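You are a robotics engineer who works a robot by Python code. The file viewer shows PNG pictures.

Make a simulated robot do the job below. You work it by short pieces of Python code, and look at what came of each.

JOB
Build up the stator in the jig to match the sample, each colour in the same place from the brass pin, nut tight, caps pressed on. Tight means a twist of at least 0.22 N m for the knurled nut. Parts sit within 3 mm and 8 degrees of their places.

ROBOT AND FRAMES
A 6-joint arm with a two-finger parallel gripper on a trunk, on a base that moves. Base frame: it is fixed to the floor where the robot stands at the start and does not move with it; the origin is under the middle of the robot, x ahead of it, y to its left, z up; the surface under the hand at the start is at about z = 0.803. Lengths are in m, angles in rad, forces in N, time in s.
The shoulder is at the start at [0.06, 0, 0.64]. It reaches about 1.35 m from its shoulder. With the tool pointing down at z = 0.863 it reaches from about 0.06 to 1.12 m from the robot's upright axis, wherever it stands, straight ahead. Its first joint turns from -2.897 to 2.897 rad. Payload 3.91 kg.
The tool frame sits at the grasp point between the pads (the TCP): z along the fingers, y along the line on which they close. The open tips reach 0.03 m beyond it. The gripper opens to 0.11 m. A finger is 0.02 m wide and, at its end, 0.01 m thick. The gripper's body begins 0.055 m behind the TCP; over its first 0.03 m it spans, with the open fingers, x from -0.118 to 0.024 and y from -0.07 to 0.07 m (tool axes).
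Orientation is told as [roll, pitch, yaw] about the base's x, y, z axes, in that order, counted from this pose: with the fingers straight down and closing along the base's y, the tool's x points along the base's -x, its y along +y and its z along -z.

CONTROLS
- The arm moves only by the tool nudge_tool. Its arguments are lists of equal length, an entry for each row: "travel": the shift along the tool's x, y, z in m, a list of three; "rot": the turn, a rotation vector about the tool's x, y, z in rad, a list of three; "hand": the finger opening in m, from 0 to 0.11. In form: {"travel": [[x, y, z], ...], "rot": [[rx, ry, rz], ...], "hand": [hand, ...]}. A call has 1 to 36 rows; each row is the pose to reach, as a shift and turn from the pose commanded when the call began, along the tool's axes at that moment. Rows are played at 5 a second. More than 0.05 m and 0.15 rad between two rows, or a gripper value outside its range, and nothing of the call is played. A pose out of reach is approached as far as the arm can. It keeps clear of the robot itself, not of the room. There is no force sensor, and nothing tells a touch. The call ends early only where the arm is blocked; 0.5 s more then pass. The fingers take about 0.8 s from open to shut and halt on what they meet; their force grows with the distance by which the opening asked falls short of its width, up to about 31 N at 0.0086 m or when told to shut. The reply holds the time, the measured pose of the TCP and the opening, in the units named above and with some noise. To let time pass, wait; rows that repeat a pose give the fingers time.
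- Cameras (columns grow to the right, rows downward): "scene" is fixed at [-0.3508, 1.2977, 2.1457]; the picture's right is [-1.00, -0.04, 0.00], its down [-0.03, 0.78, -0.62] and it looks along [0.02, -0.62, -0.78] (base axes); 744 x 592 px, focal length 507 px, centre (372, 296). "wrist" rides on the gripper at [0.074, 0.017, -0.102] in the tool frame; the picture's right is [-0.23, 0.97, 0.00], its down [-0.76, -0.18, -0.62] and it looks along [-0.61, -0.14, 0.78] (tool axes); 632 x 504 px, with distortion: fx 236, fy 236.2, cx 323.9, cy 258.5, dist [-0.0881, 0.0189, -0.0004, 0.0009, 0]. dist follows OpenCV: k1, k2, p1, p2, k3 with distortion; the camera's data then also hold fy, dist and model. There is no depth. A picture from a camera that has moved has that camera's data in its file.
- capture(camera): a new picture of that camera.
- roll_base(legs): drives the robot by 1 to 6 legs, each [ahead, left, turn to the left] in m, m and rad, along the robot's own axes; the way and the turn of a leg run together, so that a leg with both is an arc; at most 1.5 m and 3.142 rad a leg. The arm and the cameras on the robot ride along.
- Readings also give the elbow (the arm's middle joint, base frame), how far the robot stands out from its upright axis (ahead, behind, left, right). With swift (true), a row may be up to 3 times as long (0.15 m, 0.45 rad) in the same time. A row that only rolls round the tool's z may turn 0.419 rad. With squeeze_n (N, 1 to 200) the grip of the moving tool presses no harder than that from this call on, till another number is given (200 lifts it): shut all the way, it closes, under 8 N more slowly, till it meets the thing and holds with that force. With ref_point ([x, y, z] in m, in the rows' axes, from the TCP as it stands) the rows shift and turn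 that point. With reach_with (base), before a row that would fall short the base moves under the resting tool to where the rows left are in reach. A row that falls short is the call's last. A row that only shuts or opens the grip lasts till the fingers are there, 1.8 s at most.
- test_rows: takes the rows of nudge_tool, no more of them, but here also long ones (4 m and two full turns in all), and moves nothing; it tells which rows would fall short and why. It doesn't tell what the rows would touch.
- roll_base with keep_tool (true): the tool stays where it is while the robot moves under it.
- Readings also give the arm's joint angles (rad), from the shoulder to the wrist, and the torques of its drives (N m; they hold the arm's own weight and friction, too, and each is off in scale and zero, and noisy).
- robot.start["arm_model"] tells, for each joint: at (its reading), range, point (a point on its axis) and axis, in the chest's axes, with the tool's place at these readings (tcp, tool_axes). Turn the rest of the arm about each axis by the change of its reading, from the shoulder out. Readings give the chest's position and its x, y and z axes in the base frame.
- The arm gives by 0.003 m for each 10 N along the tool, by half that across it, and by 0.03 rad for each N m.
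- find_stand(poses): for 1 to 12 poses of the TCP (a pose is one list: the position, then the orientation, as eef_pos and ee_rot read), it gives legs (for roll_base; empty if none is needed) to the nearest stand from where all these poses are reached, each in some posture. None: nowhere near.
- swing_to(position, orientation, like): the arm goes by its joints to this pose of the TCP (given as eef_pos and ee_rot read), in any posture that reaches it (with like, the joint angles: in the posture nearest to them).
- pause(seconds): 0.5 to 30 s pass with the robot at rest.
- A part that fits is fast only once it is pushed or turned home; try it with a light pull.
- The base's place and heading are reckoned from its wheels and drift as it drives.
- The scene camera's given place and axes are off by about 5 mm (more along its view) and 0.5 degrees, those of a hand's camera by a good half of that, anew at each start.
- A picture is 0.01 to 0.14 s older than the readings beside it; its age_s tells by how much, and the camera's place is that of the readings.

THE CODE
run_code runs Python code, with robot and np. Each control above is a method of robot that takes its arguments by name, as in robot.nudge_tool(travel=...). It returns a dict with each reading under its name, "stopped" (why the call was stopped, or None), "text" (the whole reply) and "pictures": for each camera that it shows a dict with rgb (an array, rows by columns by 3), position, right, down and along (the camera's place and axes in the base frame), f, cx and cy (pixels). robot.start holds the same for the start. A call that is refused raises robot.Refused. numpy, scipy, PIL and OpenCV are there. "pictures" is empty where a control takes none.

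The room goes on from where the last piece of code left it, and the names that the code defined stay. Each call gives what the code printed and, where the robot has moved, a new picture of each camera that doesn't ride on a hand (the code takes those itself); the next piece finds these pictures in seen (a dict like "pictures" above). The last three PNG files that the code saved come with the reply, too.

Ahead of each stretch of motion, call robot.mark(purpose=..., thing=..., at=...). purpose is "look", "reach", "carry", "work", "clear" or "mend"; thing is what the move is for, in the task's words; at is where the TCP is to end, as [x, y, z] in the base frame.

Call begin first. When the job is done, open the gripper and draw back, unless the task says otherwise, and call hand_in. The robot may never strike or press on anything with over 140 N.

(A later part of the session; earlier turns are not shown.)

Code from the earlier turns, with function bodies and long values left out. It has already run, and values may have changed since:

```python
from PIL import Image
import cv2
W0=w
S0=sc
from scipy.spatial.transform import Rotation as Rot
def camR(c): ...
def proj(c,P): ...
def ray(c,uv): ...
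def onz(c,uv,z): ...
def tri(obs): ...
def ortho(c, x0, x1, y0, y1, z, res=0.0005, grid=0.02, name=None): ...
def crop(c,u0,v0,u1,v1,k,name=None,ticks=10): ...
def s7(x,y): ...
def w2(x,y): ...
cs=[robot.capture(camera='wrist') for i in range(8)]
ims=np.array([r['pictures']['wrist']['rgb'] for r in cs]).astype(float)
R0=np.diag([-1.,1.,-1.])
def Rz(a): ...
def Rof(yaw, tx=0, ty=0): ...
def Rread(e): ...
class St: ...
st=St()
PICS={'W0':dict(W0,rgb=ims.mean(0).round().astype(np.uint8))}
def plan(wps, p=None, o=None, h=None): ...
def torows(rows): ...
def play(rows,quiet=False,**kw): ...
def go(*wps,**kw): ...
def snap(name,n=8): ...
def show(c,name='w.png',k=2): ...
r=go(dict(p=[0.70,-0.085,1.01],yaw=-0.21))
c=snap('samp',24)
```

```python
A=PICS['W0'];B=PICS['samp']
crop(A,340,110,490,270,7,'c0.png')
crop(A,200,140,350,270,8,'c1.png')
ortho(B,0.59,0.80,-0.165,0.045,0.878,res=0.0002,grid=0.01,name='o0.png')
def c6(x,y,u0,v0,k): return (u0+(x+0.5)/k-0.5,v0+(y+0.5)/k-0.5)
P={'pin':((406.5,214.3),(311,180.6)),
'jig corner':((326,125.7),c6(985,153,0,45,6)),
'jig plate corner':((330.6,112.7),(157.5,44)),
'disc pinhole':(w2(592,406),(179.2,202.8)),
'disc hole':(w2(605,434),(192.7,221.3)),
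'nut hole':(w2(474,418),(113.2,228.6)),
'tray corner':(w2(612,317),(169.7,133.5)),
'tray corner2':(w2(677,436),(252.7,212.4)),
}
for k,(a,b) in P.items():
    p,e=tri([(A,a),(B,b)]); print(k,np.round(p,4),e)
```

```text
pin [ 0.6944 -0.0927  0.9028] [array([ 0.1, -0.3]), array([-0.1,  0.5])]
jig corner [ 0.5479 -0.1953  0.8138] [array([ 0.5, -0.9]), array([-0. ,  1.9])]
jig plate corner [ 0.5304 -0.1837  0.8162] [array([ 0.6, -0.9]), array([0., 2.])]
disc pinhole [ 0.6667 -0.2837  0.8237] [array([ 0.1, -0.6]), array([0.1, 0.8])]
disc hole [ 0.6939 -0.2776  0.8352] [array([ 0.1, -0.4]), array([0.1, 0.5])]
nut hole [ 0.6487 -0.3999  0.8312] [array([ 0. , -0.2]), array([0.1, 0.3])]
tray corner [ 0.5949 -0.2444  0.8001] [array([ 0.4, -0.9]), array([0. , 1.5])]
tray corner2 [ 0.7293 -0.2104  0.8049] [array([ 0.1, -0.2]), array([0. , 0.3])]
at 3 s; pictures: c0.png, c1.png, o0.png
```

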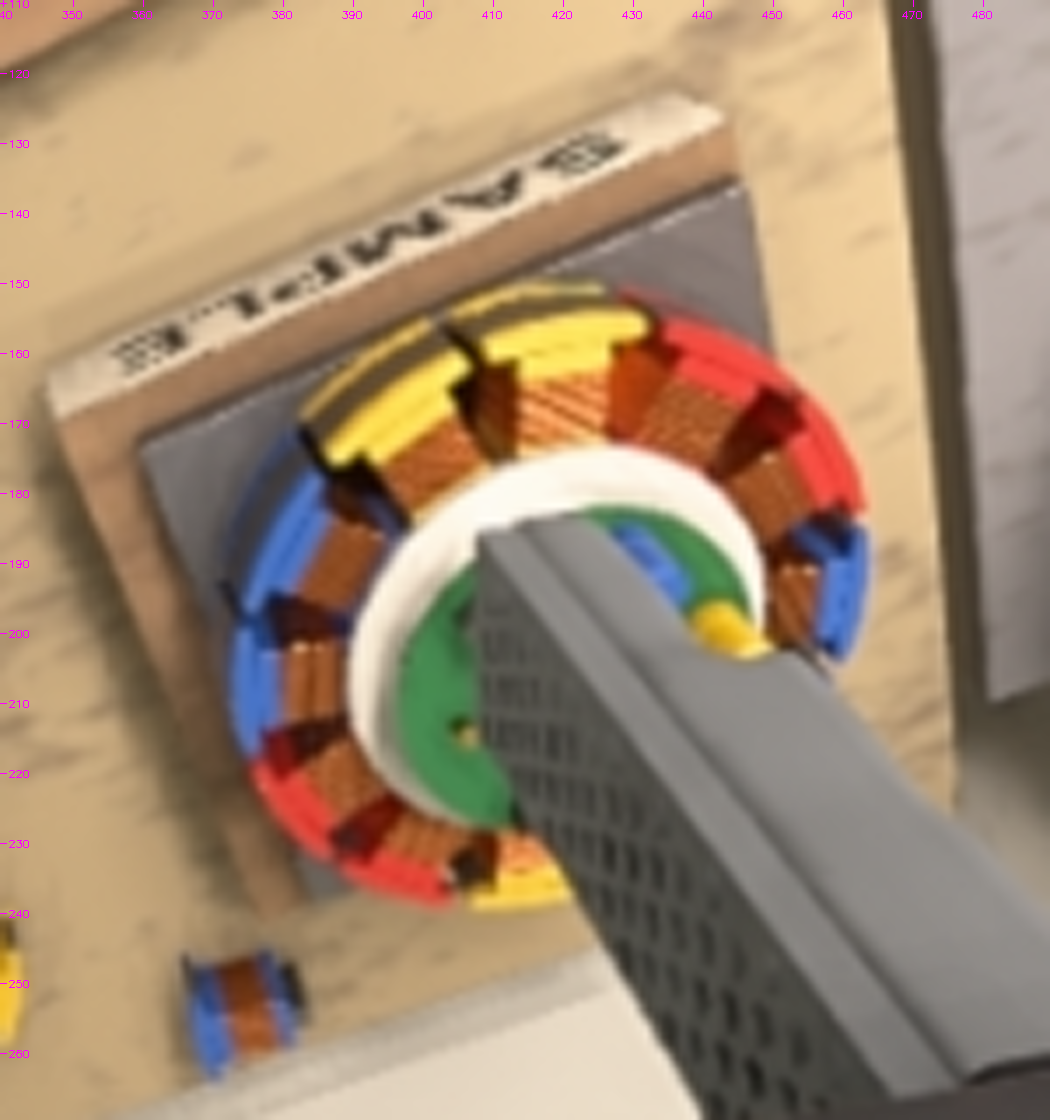

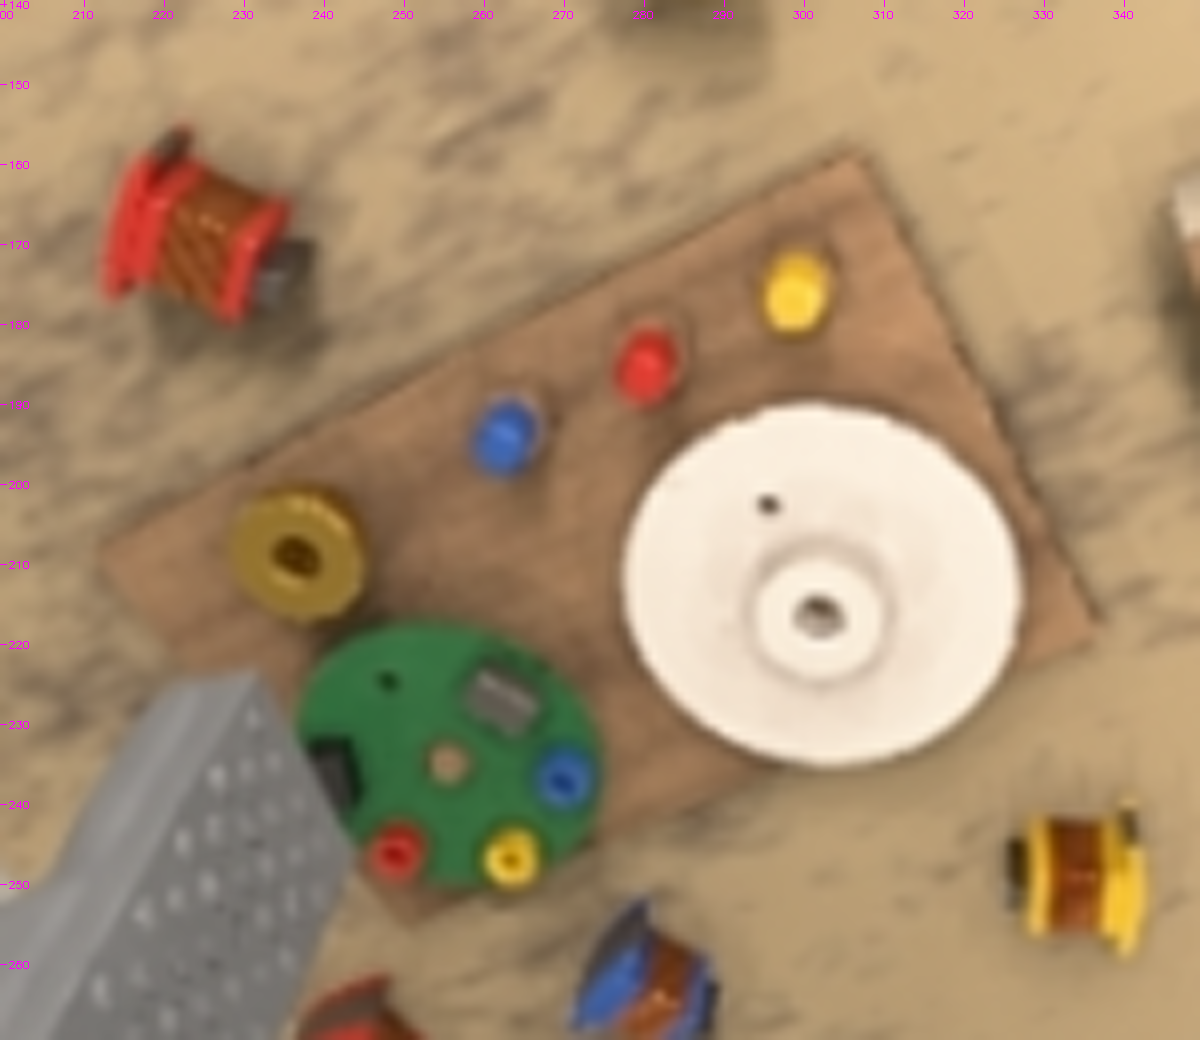

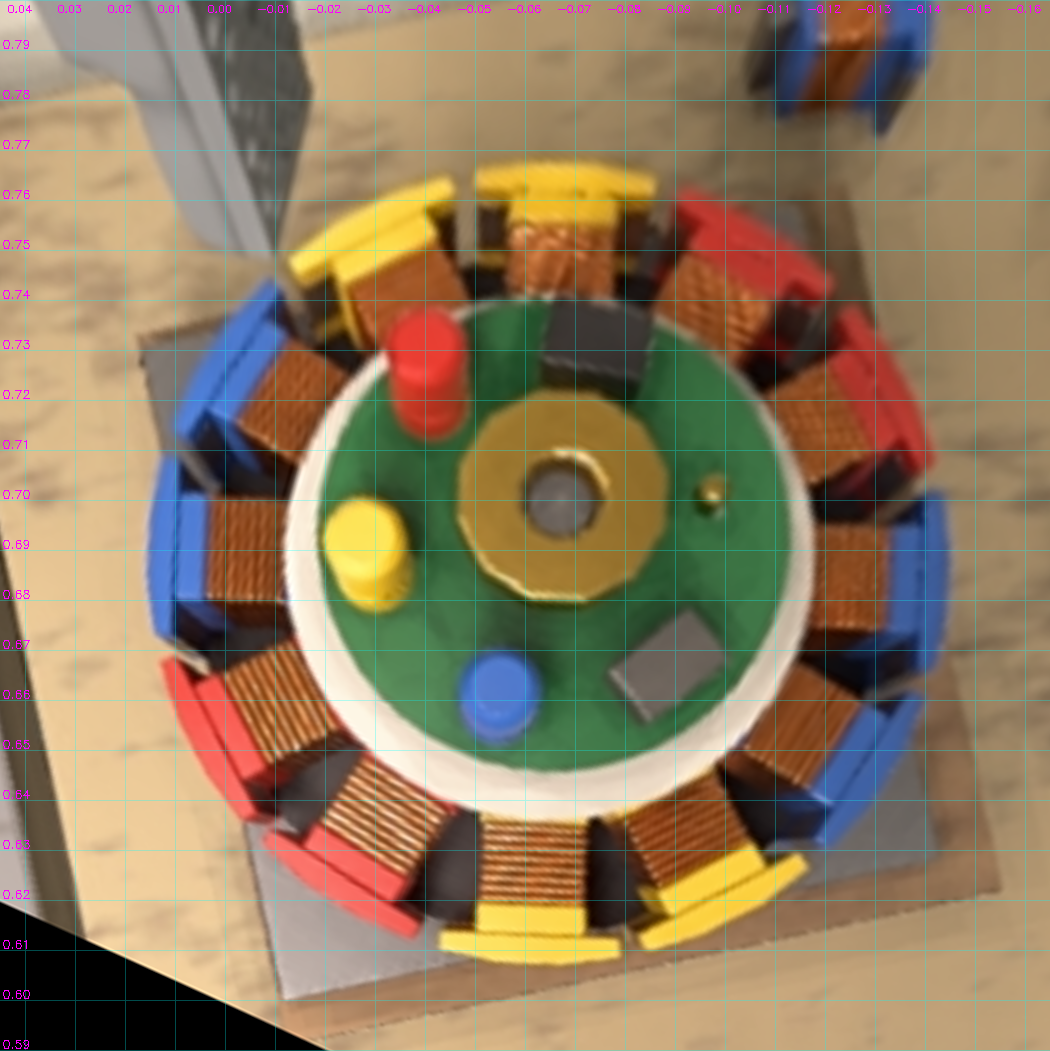

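```python
robot.mark(purpose='look',thing='jig hub and brass pin',at=[0.485,-0.15,0.955])
r=go(dict(p=[0.485,-0.15,0.955],yaw=-0.25))
print(r['text'])
c=snap('hub',24); show(c)
print({k:v for k,v in c.items() if k in('position','right','down','along')})
crop(c,230,10,430,210,6,'c0.png')
```

```text
t 4.3 cmd [ 0.485 -0.15   0.955] [-0.25  0.    0.  ] err mm [1.2 0.6 0. ] rot [ 0.003  0.    -0.   ] open 0.1101 q7 -0.089 stopped None
time: 4.3
eef_pos: [0.4862, -0.1494, 0.955]
ee_rot: [0.003, 0.001, -0.25]
opening: 0.1101
joint angles: [0.34, -0.239, 0.0, 2.014, 0.002, 1.365, -0.089]
joint torques: [2.57, -8.56, -2.48, -22.46, 0.12, -0.47, -0.05]
elbow: [-0.03, 0.0311, 1.2268]
joints allow a turn about the tool's z of: [2.967, -2.793]
robot x, y, heading: [0.0018, 0.0013, -0.003]
stands out: [0.612, 0.305, 0.305, 0.305]
chest position: [0.0602, 0.0001, 0.6394]
chest axes: [[1.0, 0.0001, -0.0018], [-0.0001, 1.0, 0.0003], [0.0018, -0.0003, 1.0]]
{'position': array([ 0.419 , -0.1156,  1.0576]), 'right': array([4.609e-01, 8.875e-01, 3.000e-04]), 'down': array([ 0.6943, -0.3608,  0.6227]), 'along': array([ 0.5528, -0.2868, -0.7824])}
at 4 s; pictures: scene, w.png, c0.png
```

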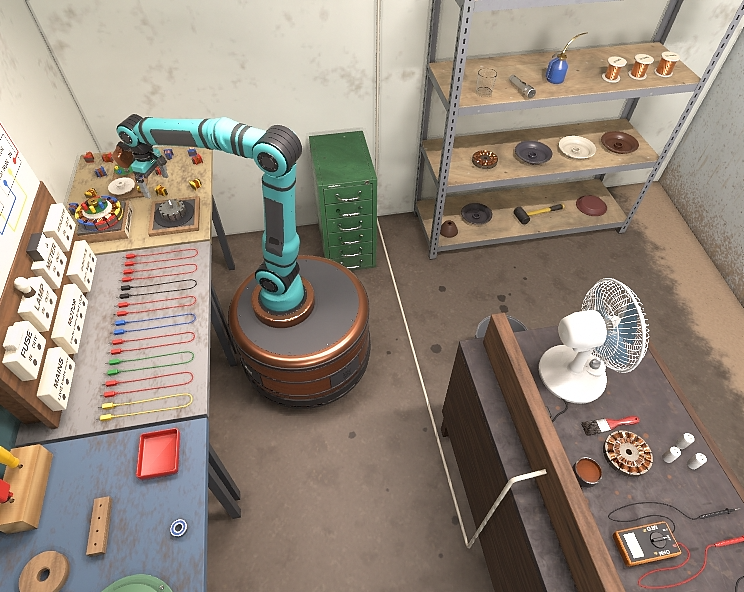

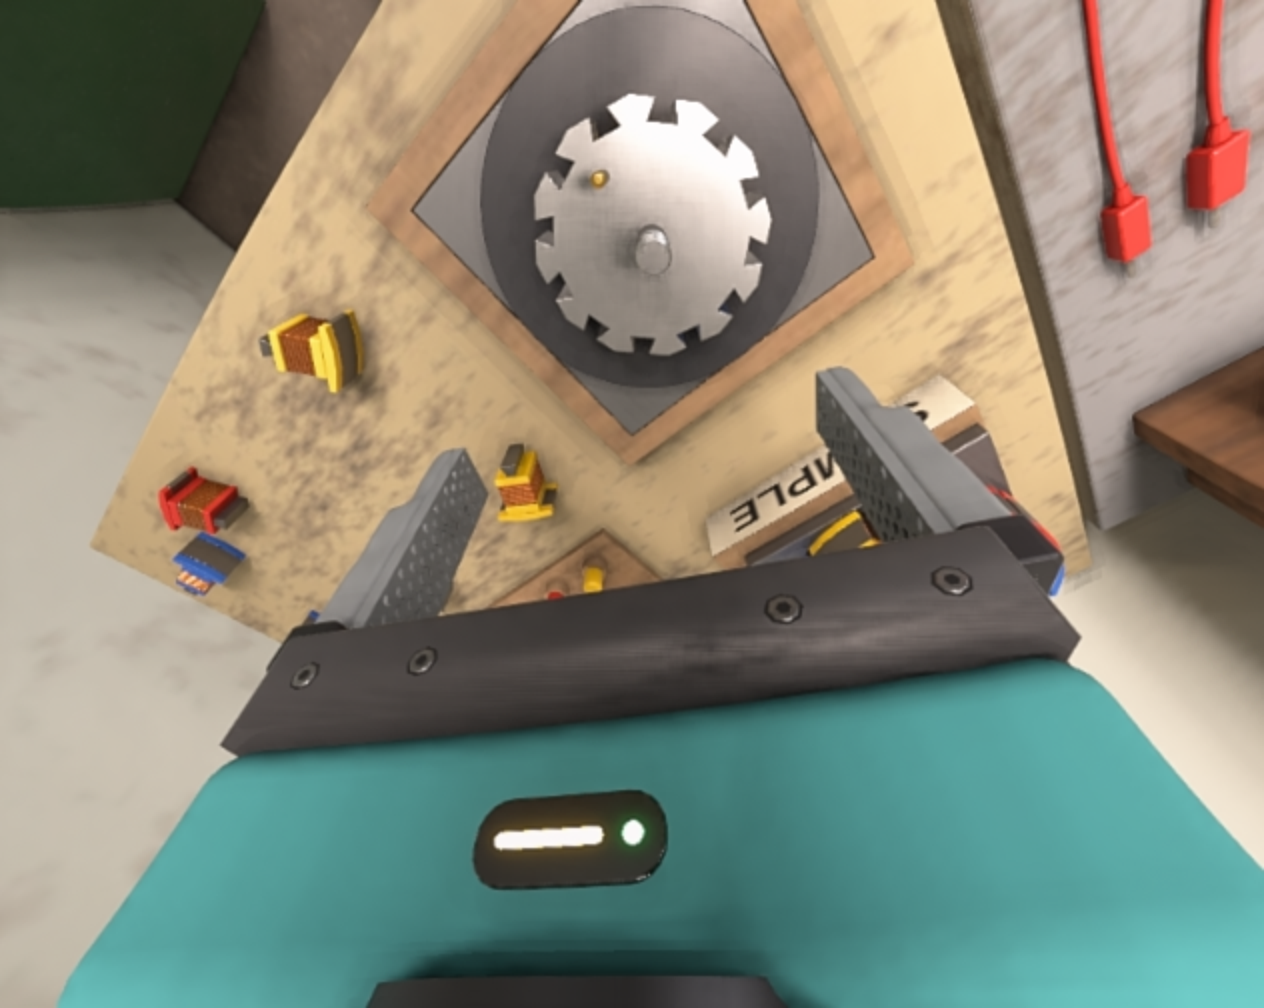

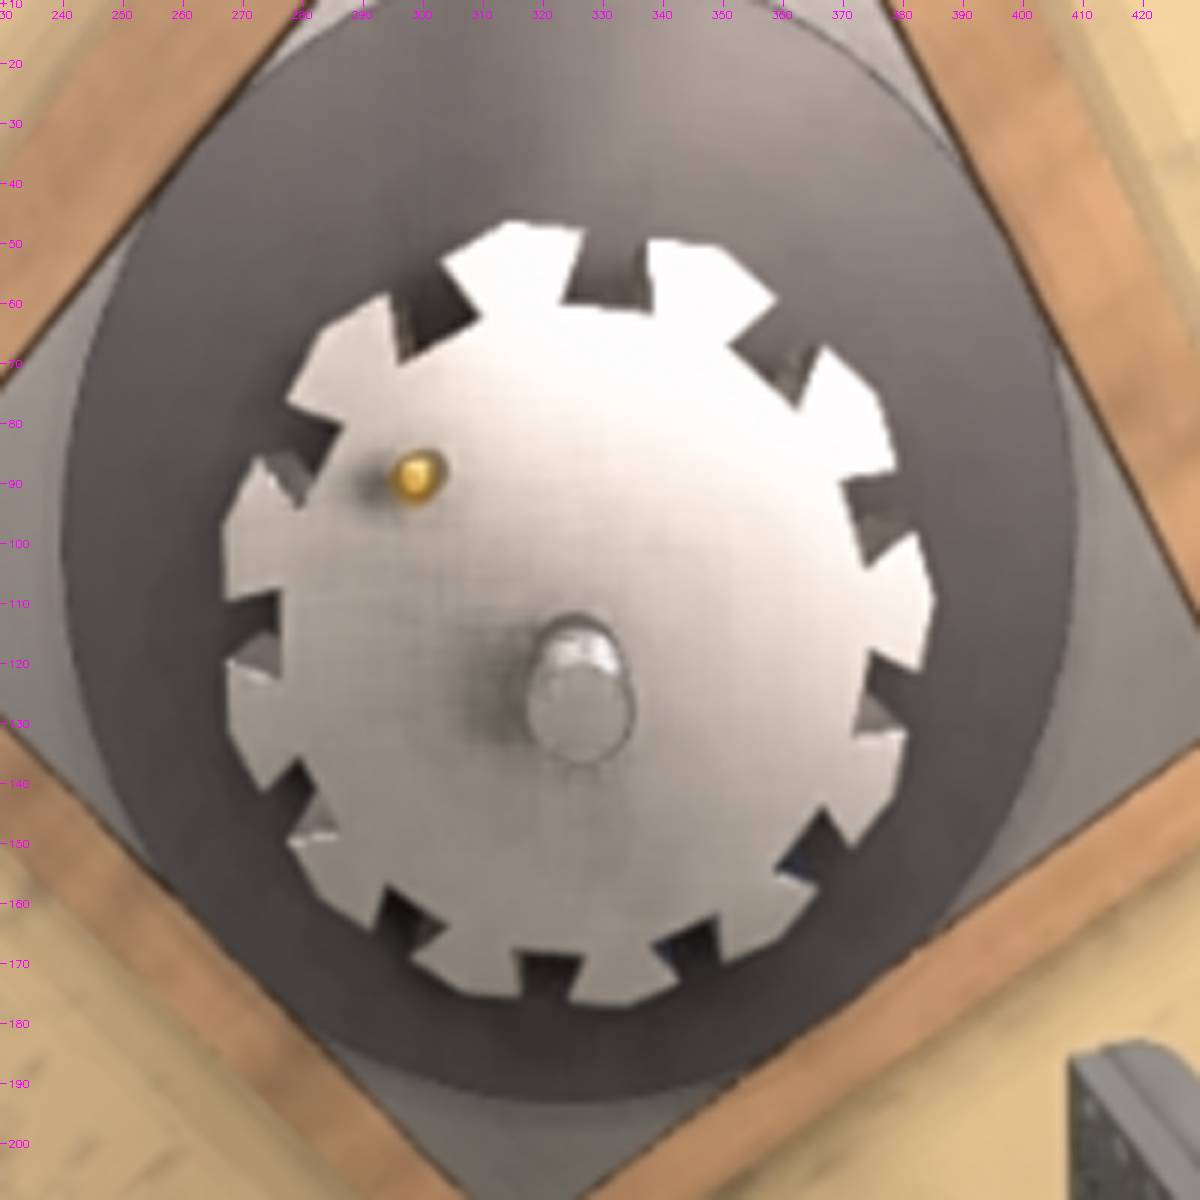

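```python
PICS['W0']['read']={k:v for k,v in robot.start.items() if k not in('pictures',)}
PICS['W0']['cmd']=(np.array([0.5582,-0.2024,1.1505]),np.zeros(3),0.11)
PICS['W0']['rgbf']=ims.mean(0).astype(np.float32)
AM=robot.start['arm_model']
def fk(rd):
    q=np.array(rd['joint angles'])-np.array(AM['at'])
    p=np.array(AM['tcp']);R=np.array(AM['tool_axes']).T
    for i in range(6,-1,-1):
        if i==2: continue
        a=np.array(AM['axis'][i]);a/=np.linalg.norm(a);Q=Rot.from_rotvec(a*q[i]).as_matrix();o=np.array(AM['point'][i])
        p=o+Q@(p-o);R=Q@R
    C=np.array(rd['chest axes']).T
    return np.array(rd['chest position'])+C@p,C@R
for n,c in PICS.items():
    rd=c['read'];Rt=Rread(rd['ee_rot'])
    print(n,'mount t',np.round(Rt.T@(c['position']-rd['eef_pos']),4),'mount R',np.round(camR(c)@Rt,4).ravel())
    Rc=Rof(*c['cmd'][1]);print('   vs cmd',np.round(Rc.T@(c['position']-c['cmd'][0]),4),np.round(camR(c)@Rc,4).ravel())
    p,R=fk(rd);print('   vs fk',np.round(R.T@(c['position']-p),4),np.round(camR(c)@R,4).ravel())
a=ortho(PICS['hub'],0.31,0.60,-0.50,0.05,0.803,res=0.0005,grid=0)
b=ortho(PICS['W0'],0.31,0.60,-0.50,0.05,0.803,res=0.0005,grid=0)
Image.fromarray(np.vstack([a,b])).save('o0.png')
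ortho(PICS['hub'],0.385,0.505,-0.185,-0.065,0.85,res=0.0001,grid=0.01,name='o1.png')
```

```text
W0 mount t [ 0.0736  0.0171 -0.1007] mount R [-0.2256  0.9741  0.0013 -0.7631 -0.176  -0.6217 -0.6055 -0.1413  0.7832]
   vs cmd [ 0.0738  0.017  -0.1011] [-0.2266  0.9739 -0.0011 -0.7617 -0.178  -0.6229 -0.6069 -0.1403  0.7823]
   vs fk [ 0.0713  0.0158 -0.0994] [-2.269e-01  9.738e-01  5.000e-04 -7.636e-01 -1.777e-01 -6.207e-01
 -6.045e-01 -1.412e-01  7.841e-01]
samp mount t [ 0.0763  0.0178 -0.1028] mount R [-0.2286  0.9735  0.0017 -0.7621 -0.1778 -0.6227 -0.6059 -0.1437  0.7825]
   vs cmd [ 0.0758  0.0196 -0.1019] [-0.2296  0.9732 -0.0029 -0.7625 -0.1816 -0.621  -0.605  -0.1404  0.7838]
   vs fk [ 0.0725  0.0168 -0.1016] [-2.284e-01  9.735e-01 -2.000e-04 -7.630e-01 -1.791e-01 -6.212e-01
 -6.048e-01 -1.417e-01  7.837e-01]
hub mount t [ 0.0736  0.0164 -0.1025] mount R [-0.227   0.9739  0.0024 -0.7614 -0.1759 -0.624  -0.6074 -0.1435  0.7814]
   vs cmd [ 0.0725  0.017  -0.1026] [-2.270e-01  9.739e-01 -3.000e-04 -7.620e-01 -1.778e-01 -6.227e-01
 -6.066e-01 -1.411e-01  7.824e-01]
   vs fk [ 0.07    0.0167 -0.1011] [-0.2258  0.9742  0.0019 -0.7637 -0.1758 -0.6212 -0.6049 -0.1417  0.7836]
at 4 s; pictures: o0.png, o1.png
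```

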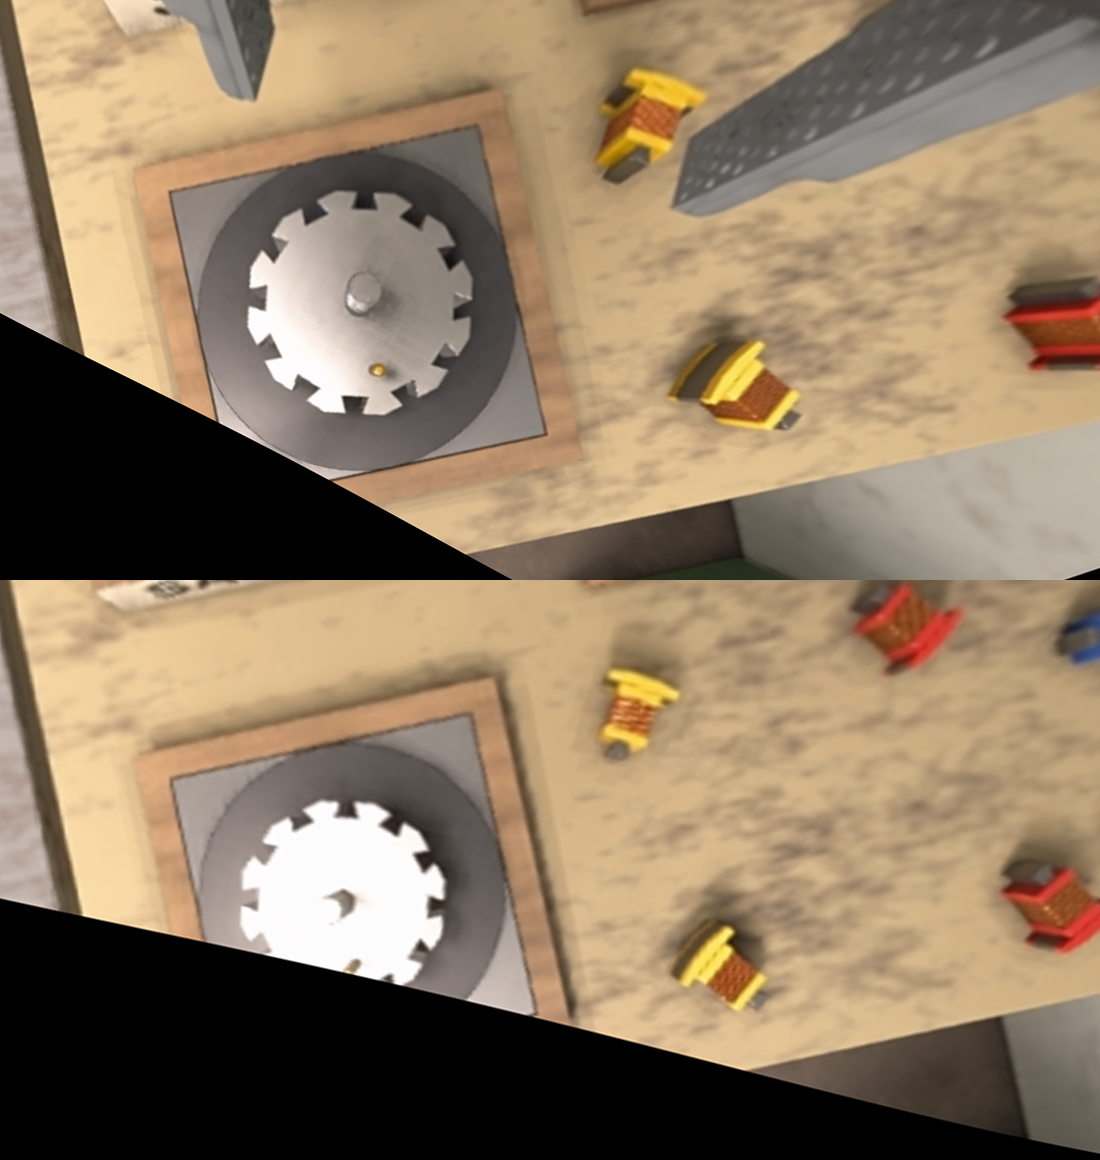

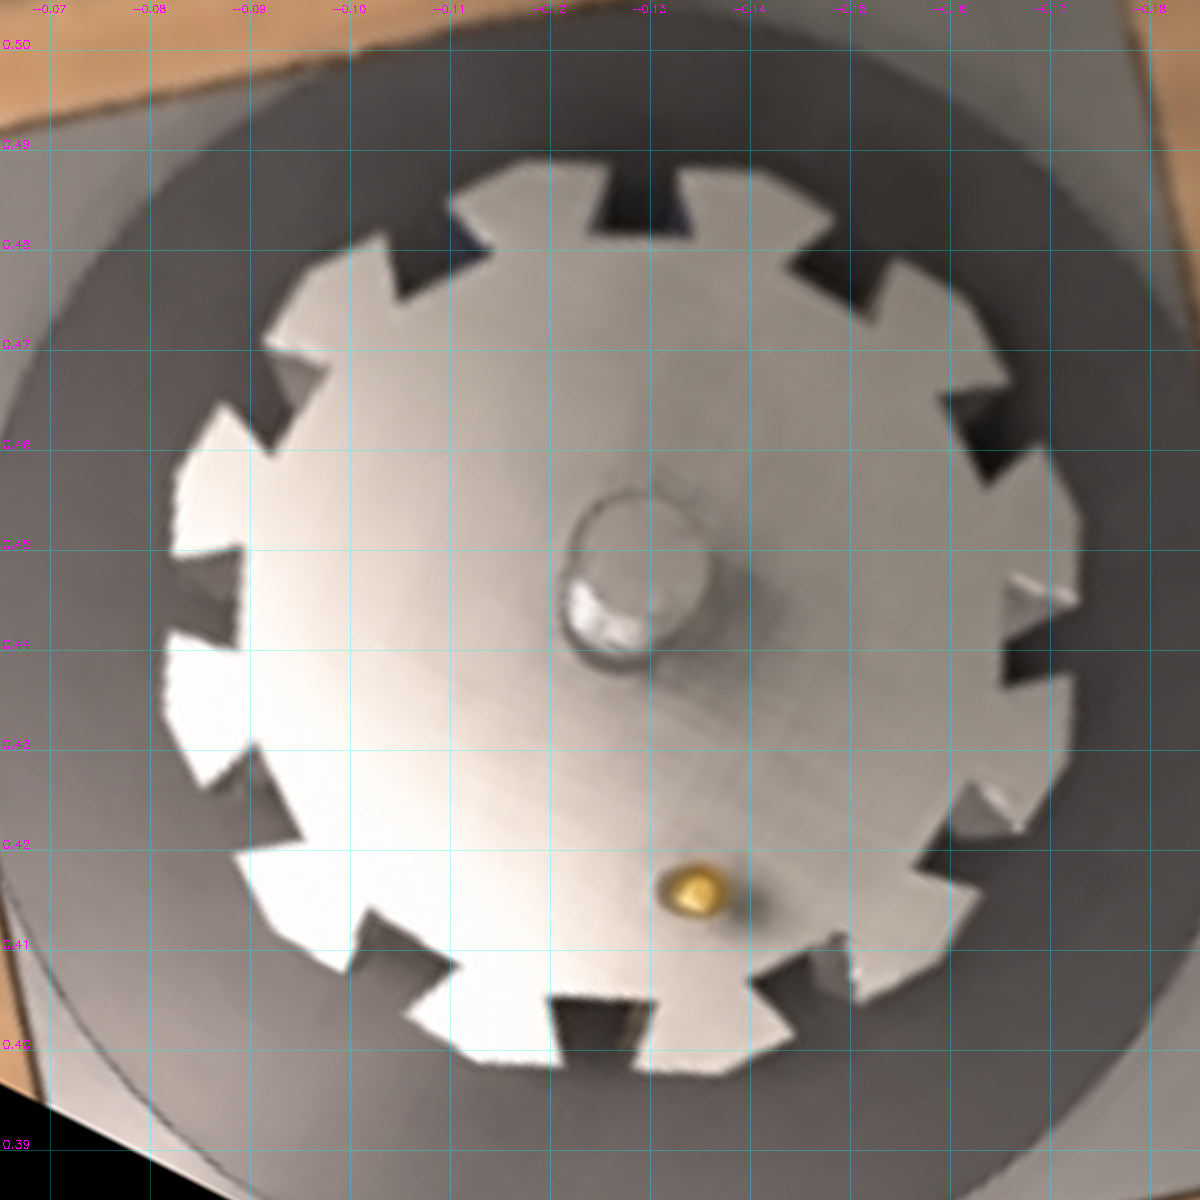

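```python
from scipy.optimize import least_squares
from scipy import ndimage as ndi
def cor(c,m,dv=None):
    # m: mount error in camera axes (t mm, rot mrad); dv: view error in the world (mm, mrad)
    R=camR(c); U,_,Vt=np.linalg.svd(R); R=U@Vt
    p=c['position']+R.T@(np.asarray(m[:3])*1e-3); R=Rot.from_rotvec(np.asarray(m[3:6])*1e-3).as_matrix().T@R
    if dv is not None:
        p=p+np.asarray(dv[:3])*1e-3; R=R@Rot.from_rotvec(np.asarray(dv[3:6])*1e-3).as_matrix().T
    d=dict(c); d.update(position=p,right=R[0],down=R[1],along=R[2]); return d
def hubpoly(h):
    cx,cy,z,th,ri,wi,ro,wo=h[:8]; V=[]
    for k in range(12):
        a=th+k*np.pi/6; e=np.array([np.cos(a),np.sin(a)]); t=np.array([-e[1],e[0]])
        for r,s in((ro,-wo),(ri,-wi),(ri,wi),(ro,wo),(ro,ro*np.tan(np.pi/12))):
            q=np.array([cx,cy])+r*e+s*t; V.append([q[0],q[1],z])
    return np.array(V)
def hubsegs(h):
    V=hubpoly(h); return np.stack([V,np.roll(V,-1,0)],1)
def samp_img(im,uv):
    return np.stack([ndi.map_coordinates(im[...,k],[uv[...,1],uv[...,0]],order=1,mode='nearest') for k in range(im.shape[2])],-1)
def gripmask(c):
    # True where the picture shows the world (rough)
    m=np.ones((504,632),np.uint8)
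    cv2.fillPoly(m,[np.array([[0,504],[20,490],[105,370],[135,305],[490,255],[535,265],[632,430],[632,504]])],0)
    Rc=Rof(*c['cmd'][1]); p=c['cmd'][0]; o=c['read']['opening']/2
    for s in(-1,1):
        Q=np.array([[x,s*(o+y),z] for x in(-0.014,0.014) for y,z in((-0.004,0.034),(0.014,0.034),(-0.004,-0.055),(0.024,-0.055),(0.02,0.005))])
        uv=proj(c,p+Q@Rc.T); cv2.fillConvexPoly(m,cv2.convexHull(uv.round().astype(np.int32)),0)
    return m
def find_edges(c,segs,rng=2.5,end=1.3,step=1.0,thr=6,mask=None,sign=0):
    im=c['rgbf']; out=[]
    ss=np.arange(-rng-1,rng+1.01,0.25)
    for i,(a,b) in enumerate(segs):
        ua,ub=proj(c,a),proj(c,b); L=np.linalg.norm(ub-ua)
        if L<2*end+0.3: continue
        n=max(1,int((L-2*end)/step)+1); ts=(np.linspace(end,L-end,n) if n>1 else np.array([L/2]))/L
        uv=proj(c,a+(b-a)*ts[:,None]); d=(ub-ua)/L; nr=np.array([-d[1],d[0]])
        pr=samp_img(im,uv[:,None,:]+ss[None,:,None]*nr)
        gv=pr[:,4:]-pr[:,:-4]; g=np.linalg.norm(gv,axis=-1)/np.sqrt(im.shape[2]); s2=ss[2:-2]
        if sign: g=np.where(sign*gv.sum(-1)>0,g,0)
        for j in range(n):
            u=uv[j]
            if not(2<u[0]<629 and 2<u[1]<501): continue
            if mask is not None and not mask[int(u[1]),int(u[0])]: continue
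            k=np.argmax(g[j]*np.exp(-0.5*(s2/(rng*1.2))**2))
            while 0<k<len(s2)-1 and g[j,k+1]>g[j,k]: k+=1
            while 0<k<len(s2)-1 and g[j,k-1]>g[j,k]: k-=1
            if k<2 or k>len(s2)-3 or g[j,k]<thr: continue
            lo,hi=max(0,k-4),min(len(s2),k+5); w=np.clip(g[j,lo:hi]-0.6*g[j,k],0,None)
            out.append((i,ts[j],*(u+nr*(w@s2[lo:hi])/w.sum()),*nr,g[j,k]))
    return np.array(out).reshape(-1,7)
def edge_res(c,segs,E):
    if len(E)==0: return np.zeros(0)
    S=segs[E[:,0].astype(int)]; P=S[:,0]+(S[:,1]-S[:,0])*E[:,1:2]
    u=proj(c,P); d=proj(c,P+(S[:,1]-S[:,0])*0.01)-u; d/=np.linalg.norm(d,axis=1,keepdims=True)
    return (E[:,2]-u[:,0])*-d[:,1]+(E[:,3]-u[:,1])*d[:,0]
def draw(c,segs,box=None,k=8,name='d.png',E=None,pad=12,col=(0,255,0)):
    uv=proj(c,np.array(segs))
    if box is None: box=[max(0,int(uv[...,0].min())-pad),max(0,int(uv[...,1].min())-pad),min(632,int(uv[...,0].max())+pad),min(504,int(uv[...,1].max())+pad)]
    if k is None: k=max(2,int(1100/max(box[2]-box[0],box[3]-box[1])))
    im=crop(c,*box,k); f=lambda u:tuple((((u-np.array(box[:2]))+0.5)*k*16-8).round().astype(int).tolist())
    for a,b in uv: cv2.line(im,f(a),f(b),col,1,cv2.LINE_AA,4)
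    if E is not None:
        for e in E: cv2.circle(im,f(e[2:4]),24,(255,0,255),-1,cv2.LINE_AA,4)
    if name: Image.fromarray(im).save(name)
    return im
H=np.array([0.4432,-0.1272,0.85,np.radians(-2.7),0.038,0.0053,0.045,0.0036])
c=PICS['hub']
for it in range(4):
    E=find_edges(c,hubsegs(H),mask=gripmask(c),sign=0)
    f=lambda x: edge_res(c,hubsegs(np.r_[x[:2],H[2],x[2:]]),E)
    s=least_squares(f,np.r_[H[:2],H[3:]],loss='soft_l1',f_scale=0.3,x_scale=1e-3); H=np.r_[s.x[:2],H[2],s.x[2:]]
print(H,np.degrees(H[3]),len(E),np.std(s.fun))
draw(c,hubsegs(H),E=E,k=7)
def texmatch(a,b,zt=0.803,res=0.0008,ps=20,sr=12):
    x0,x1,y0,y1=0.29,0.99,-0.62,0.06
    xs=np.arange(x1,x0,-res); ys=np.arange(y1,y0,-res); X,Y=np.meshgrid(xs,ys,indexing='ij'); P=np.stack([X,Y,np.full_like(X,zt)],-1)
    O=[];Ms=[]
    for c in(a,b):
        q=(P-c['position'])@camR(c).T; uv=proj(c,P).astype(np.float32)
        ok=(q[...,2]>0.02)&(np.hypot(q[...,0],q[...,1])<1.7*q[...,2])
        im=cv2.remap(c['rgbf'],uv[...,0],uv[...,1],cv2.INTER_CUBIC)
        mk=cv2.remap(gripmask(c),uv[...,0],uv[...,1],cv2.INTER_NEAREST)>0
        rr,gg,bb=im[...,0]+1,im[...,1]+1,im[...,2]+1
        tb=(gg/rr>0.77)&(gg/rr<0.92)&(bb/rr>0.52)&(bb/rr<0.76)&(rr>110)
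        mk=mk&ok&tb&(np.linalg.norm(P-c['position'],axis=-1)**2/max(c['position'][2]-zt,0.01)<0.85)
        g=np.log(im.mean(-1)+5); g=cv2.GaussianBlur(g,(0,0),1.5)-cv2.GaussianBlur(g,(0,0),6)
        O.append(g.astype(np.float32)); Ms.append(cv2.erode(mk.astype(np.uint8),np.ones((2*ps+13,2*ps+13),np.uint8)))
    out=[]
    for i in range(ps+sr+1,len(xs)-ps-sr-1,14):
        for j in range(ps+sr+1,len(ys)-ps-sr-1,14):
            if not(Ms[0][i,j] and Ms[1][i,j]): continue
            T=O[0][i-ps:i+ps+1,j-ps:j+ps+1]
            if T.std()<0.006: continue
            C=cv2.matchTemplate(O[1][i-ps-sr:i+ps+sr+1,j-ps-sr:j+ps+sr+1],T,cv2.TM_CCOEFF_NORMED)
            u,v=np.unravel_index(C.argmax(),C.shape)
            if C.max()<0.8 or min(u,v)<1 or max(u,v)>2*sr-1: continue
            g=np.array([C[u+1,v]-C[u-1,v],C[u,v+1]-C[u,v-1]])/2; hxy=(C[u+1,v+1]+C[u-1,v-1]-C[u+1,v-1]-C[u-1,v+1])/4
            Hh=np.array([[C[u+1,v]+C[u-1,v]-2*C[u,v],hxy],[hxy,C[u,v+1]+C[u,v-1]-2*C[u,v]]])
            if np.linalg.eigvalsh(Hh).max()>-0.01: continue
            d=-np.linalg.solve(Hh,g)+np.array([u-sr,v-sr])
            out.append(np.r_[proj(a,P[i,j]),proj(b,P[i,j]-np.r_[d*res,0]),-d*res*1e3,P[i,j,:2]])
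    return np.array(out).reshape(-1,8)
TM={}
for a,b in(('W0','hub'),('W0','samp'),('hub','samp')):
    TM[a,b]=texmatch(PICS[a],PICS[b]); M=TM[a,b]; print(a,b,len(M),M[:,4:6].mean(0) if len(M) else '',M[:,4:6].std(0) if len(M) else '')
```

```text
[ 0.44331195 -0.12707159  0.85       -0.05057753  0.03814209  0.00546144
  0.0451757   0.00335117] -2.8978789697587053 573 0.20162578309472132
code10:88: RuntimeWarning: invalid value encountered in log
  g=np.log(im.mean(-1)+5); g=cv2.GaussianBlur(g,(0,0),1.5)-cv2.GaussianBlur(g,(0,0),6)
W0 hub 79 [-2.51414307  0.28757502] [0.36851153 0.7119305 ]
W0 samp 31 [-1.23087844  2.78838112] [0.6404529  1.00556913]
hub samp 8 [2.35150856 2.36286059] [0.27112919 0.22133722]
at 4 s; pictures: d.png
```

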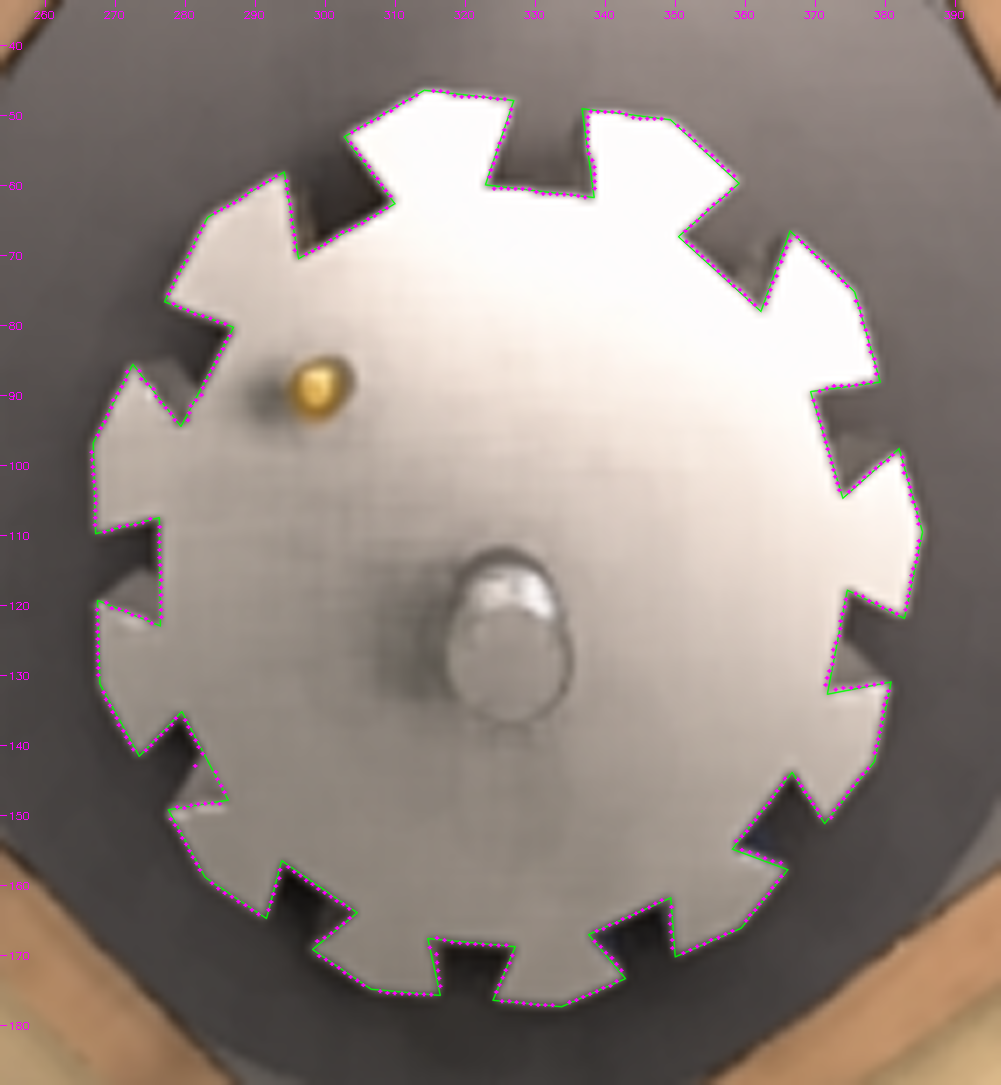

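```python
MT=np.array([0.074,0.017,-0.102])
Rs=[camR(c)@Rof(*c['cmd'][1]) for c in PICS.values()]+[camR(c)@Rread(c['read']['ee_rot']) for c in PICS.values()]
U,_,Vt=np.linalg.svd(np.mean(Rs,0)); MR=U@Vt   # camera axes (rows) in tool axes
def toolcam(c,m=np.zeros(6)):
    d=dict(c); d.update(position=MT.copy(),right=MR[0],down=MR[1],along=MR[2]); return cor(d,m)
HE={}
def BA(views,m0,H0,zt0=0.803,sv=(0.7,1.5),verbose=True,extra=None):
    nv=len(views)
    def un(x): return x[:6],x[6]*1e-3,x[7:15]*1e-3,x[15:].reshape(nv,6)
    def f(x):
        m,zt,h,dv=un(x); C={v:cor(PICS[v],m,dv[i]) for i,v in enumerate(views)}; r=[m[:3]/3,m[3:]/5,[(zt-0.803)/0.002],(dv[:,:3]/sv[0]).ravel(),(dv[:,3:]/sv[1]).ravel()]
        for (a,b),M in TM.items():
            if a in C and b in C and len(M):
                e=(onz(C[a],M[:,:2],zt)-onz(C[b],M[:,2:4],zt))[:,:2].ravel()/0.0004; r.append(np.sign(e)*np.sqrt(2*(np.sqrt(1+e*e)-1)))
        sg=hubsegs(h)
        for v,E in HE.items():
            if v in C: e=edge_res(C[v],sg,E)/0.25; r.append(0.4*np.sign(e)*np.sqrt(2*(np.sqrt(1+e*e)-1)))
        if extra: r.append(extra(m,C))
        return np.concatenate(r)
    s=least_squares(f,np.r_[m0,zt0*1e3,H0*1e3,np.zeros(nv*6)],diff_step=None,x_scale=1.0)
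    m,zt,h,dv=un(s.x); sd=np.sqrt(np.diag(np.linalg.inv(s.jac.T@s.jac)))
    if verbose:
        print('mount',m.round(2),'+-',sd[:6].round(2)); print('zt',round(zt,4),sd[6].round(2),'hub',h.round(5),sd[7:11].round(2),'cost',round(s.cost,1),len(s.fun))
        for i,v in enumerate(views): print(' ',v,dv[i].round(2))
    return m,zt,h,dict(zip(views,dv))
HE['hub']=E
c=PICS['W0']; Hw=H.copy()
for it in range(4):
    E=find_edges(c,hubsegs(Hw),mask=gripmask(c),end=1.0)
    s=least_squares(lambda x: edge_res(c,hubsegs(np.r_[x,H[4:]]),E),Hw[:4],loss='soft_l1',f_scale=0.3,x_scale=1e-3); Hw=np.r_[s.x,H[4:]]
print(Hw,np.std(s.fun)); HE['W0']=E
m,zt,H,DV=BA(['W0','samp','hub'],np.zeros(6),H)
m2=BA(['W0','samp','hub'],np.zeros(6),H,sv=(0.05,0.1))
def fingersegs(op,zt=0.03):
    S=[]
    for s in(-1,1):
        y=s*op/2
        S+=[[[0.01,y,zt],[-0.01,y,zt]],[[0.01,y,zt],[0.01,y,-0.02]],[[-0.01,y,zt],[-0.01,y,-0.02]],[[0.01,y,zt],[0.01,y+s*0.01,zt]]]
    return np.array(S)
c=PICS['samp']
a=draw(toolcam(c,m),fingersegs(0.11),box=[165,205,260,320],k=7,name=None);b=draw(toolcam(c,m),fingersegs(0.11),box=[395,170,490,285],k=7,name=None)
Image.fromarray(np.hstack([a,b])).save('d.png')
```

```text
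[ 0.44349078 -0.12760583  0.84900371 -0.04793684  0.03814209  0.00546144
  0.0451757   0.00335117] 0.21030235756111595
mount [ 0.88  1.3  -0.42 -5.67 15.03  2.35] +- [2.59 2.24 2.22 1.91 2.43 2.82]
zt 0.8025 1.7 hub [ 0.44728 -0.12325  0.8539  -0.04032  0.03775  0.0054   0.04471  0.00329] [2.67 2.64 1.71 3.5 ] cost 63.3 1104
  W0 [-0.15  0.32  0.25 -1.55  1.3  -1.79]
  samp [ 0.09 -0.73 -0.37 -1.16  0.42 -0.88]
  hub [ 0.06  0.4   0.18  3.14 -3.11  3.34]
mount [-6.53 -0.42 -4.94  9.16 17.65 -0.58] +- [0.81 1.16 1.39 0.9  0.81 0.51]
zt 0.8014 1.67 hub [ 0.43666 -0.12747  0.85624 -0.03966  0.03761  0.00538  0.04455  0.00328] [0.68 0.73 1.7  1.13] cost 180.6 1104
  W0 [ 0.01 -0.    0.05 -0.07  0.01 -0.19]
  samp [-0.05 -0.02 -0.01 -0.01  0.05 -0.05]
  hub [ 0.04  0.03 -0.05  0.08 -0.08  0.24]
at 4 s; pictures: d.png
```

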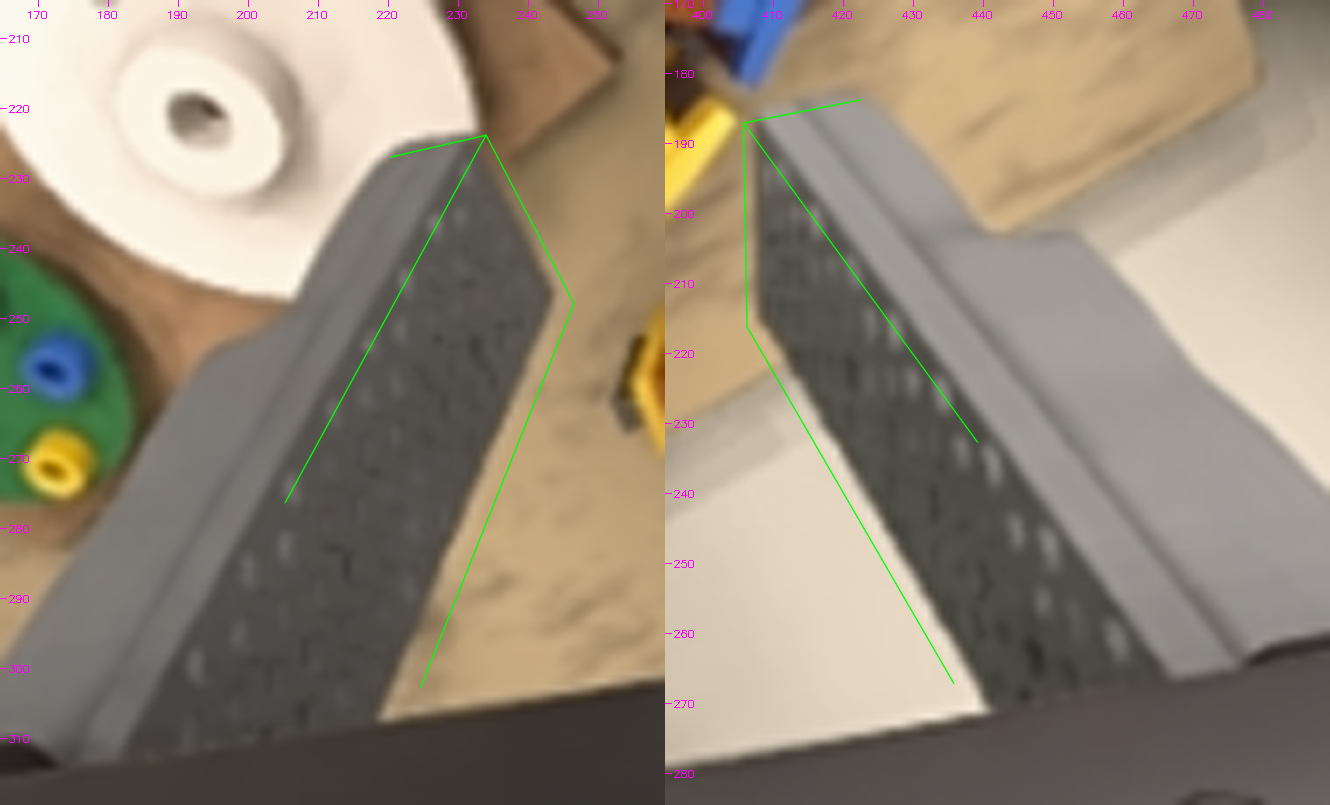

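```python
crop(S0,0,0,200,200,6,'c0.png',ticks=20)
crop(S0,200,170,480,300,4,'c1.png',ticks=20)
c=PICS['samp']
im=c['rgbf'][20:330,330:632]; im=np.clip((im-60)*1.4,0,255).astype(np.uint8); 
crop(dict(rgb=c['rgb']),280,20,632,330,3,'c2.png',ticks=20)
```

```text
at 4 s; pictures: c0.png, c1.png, c2.png
```

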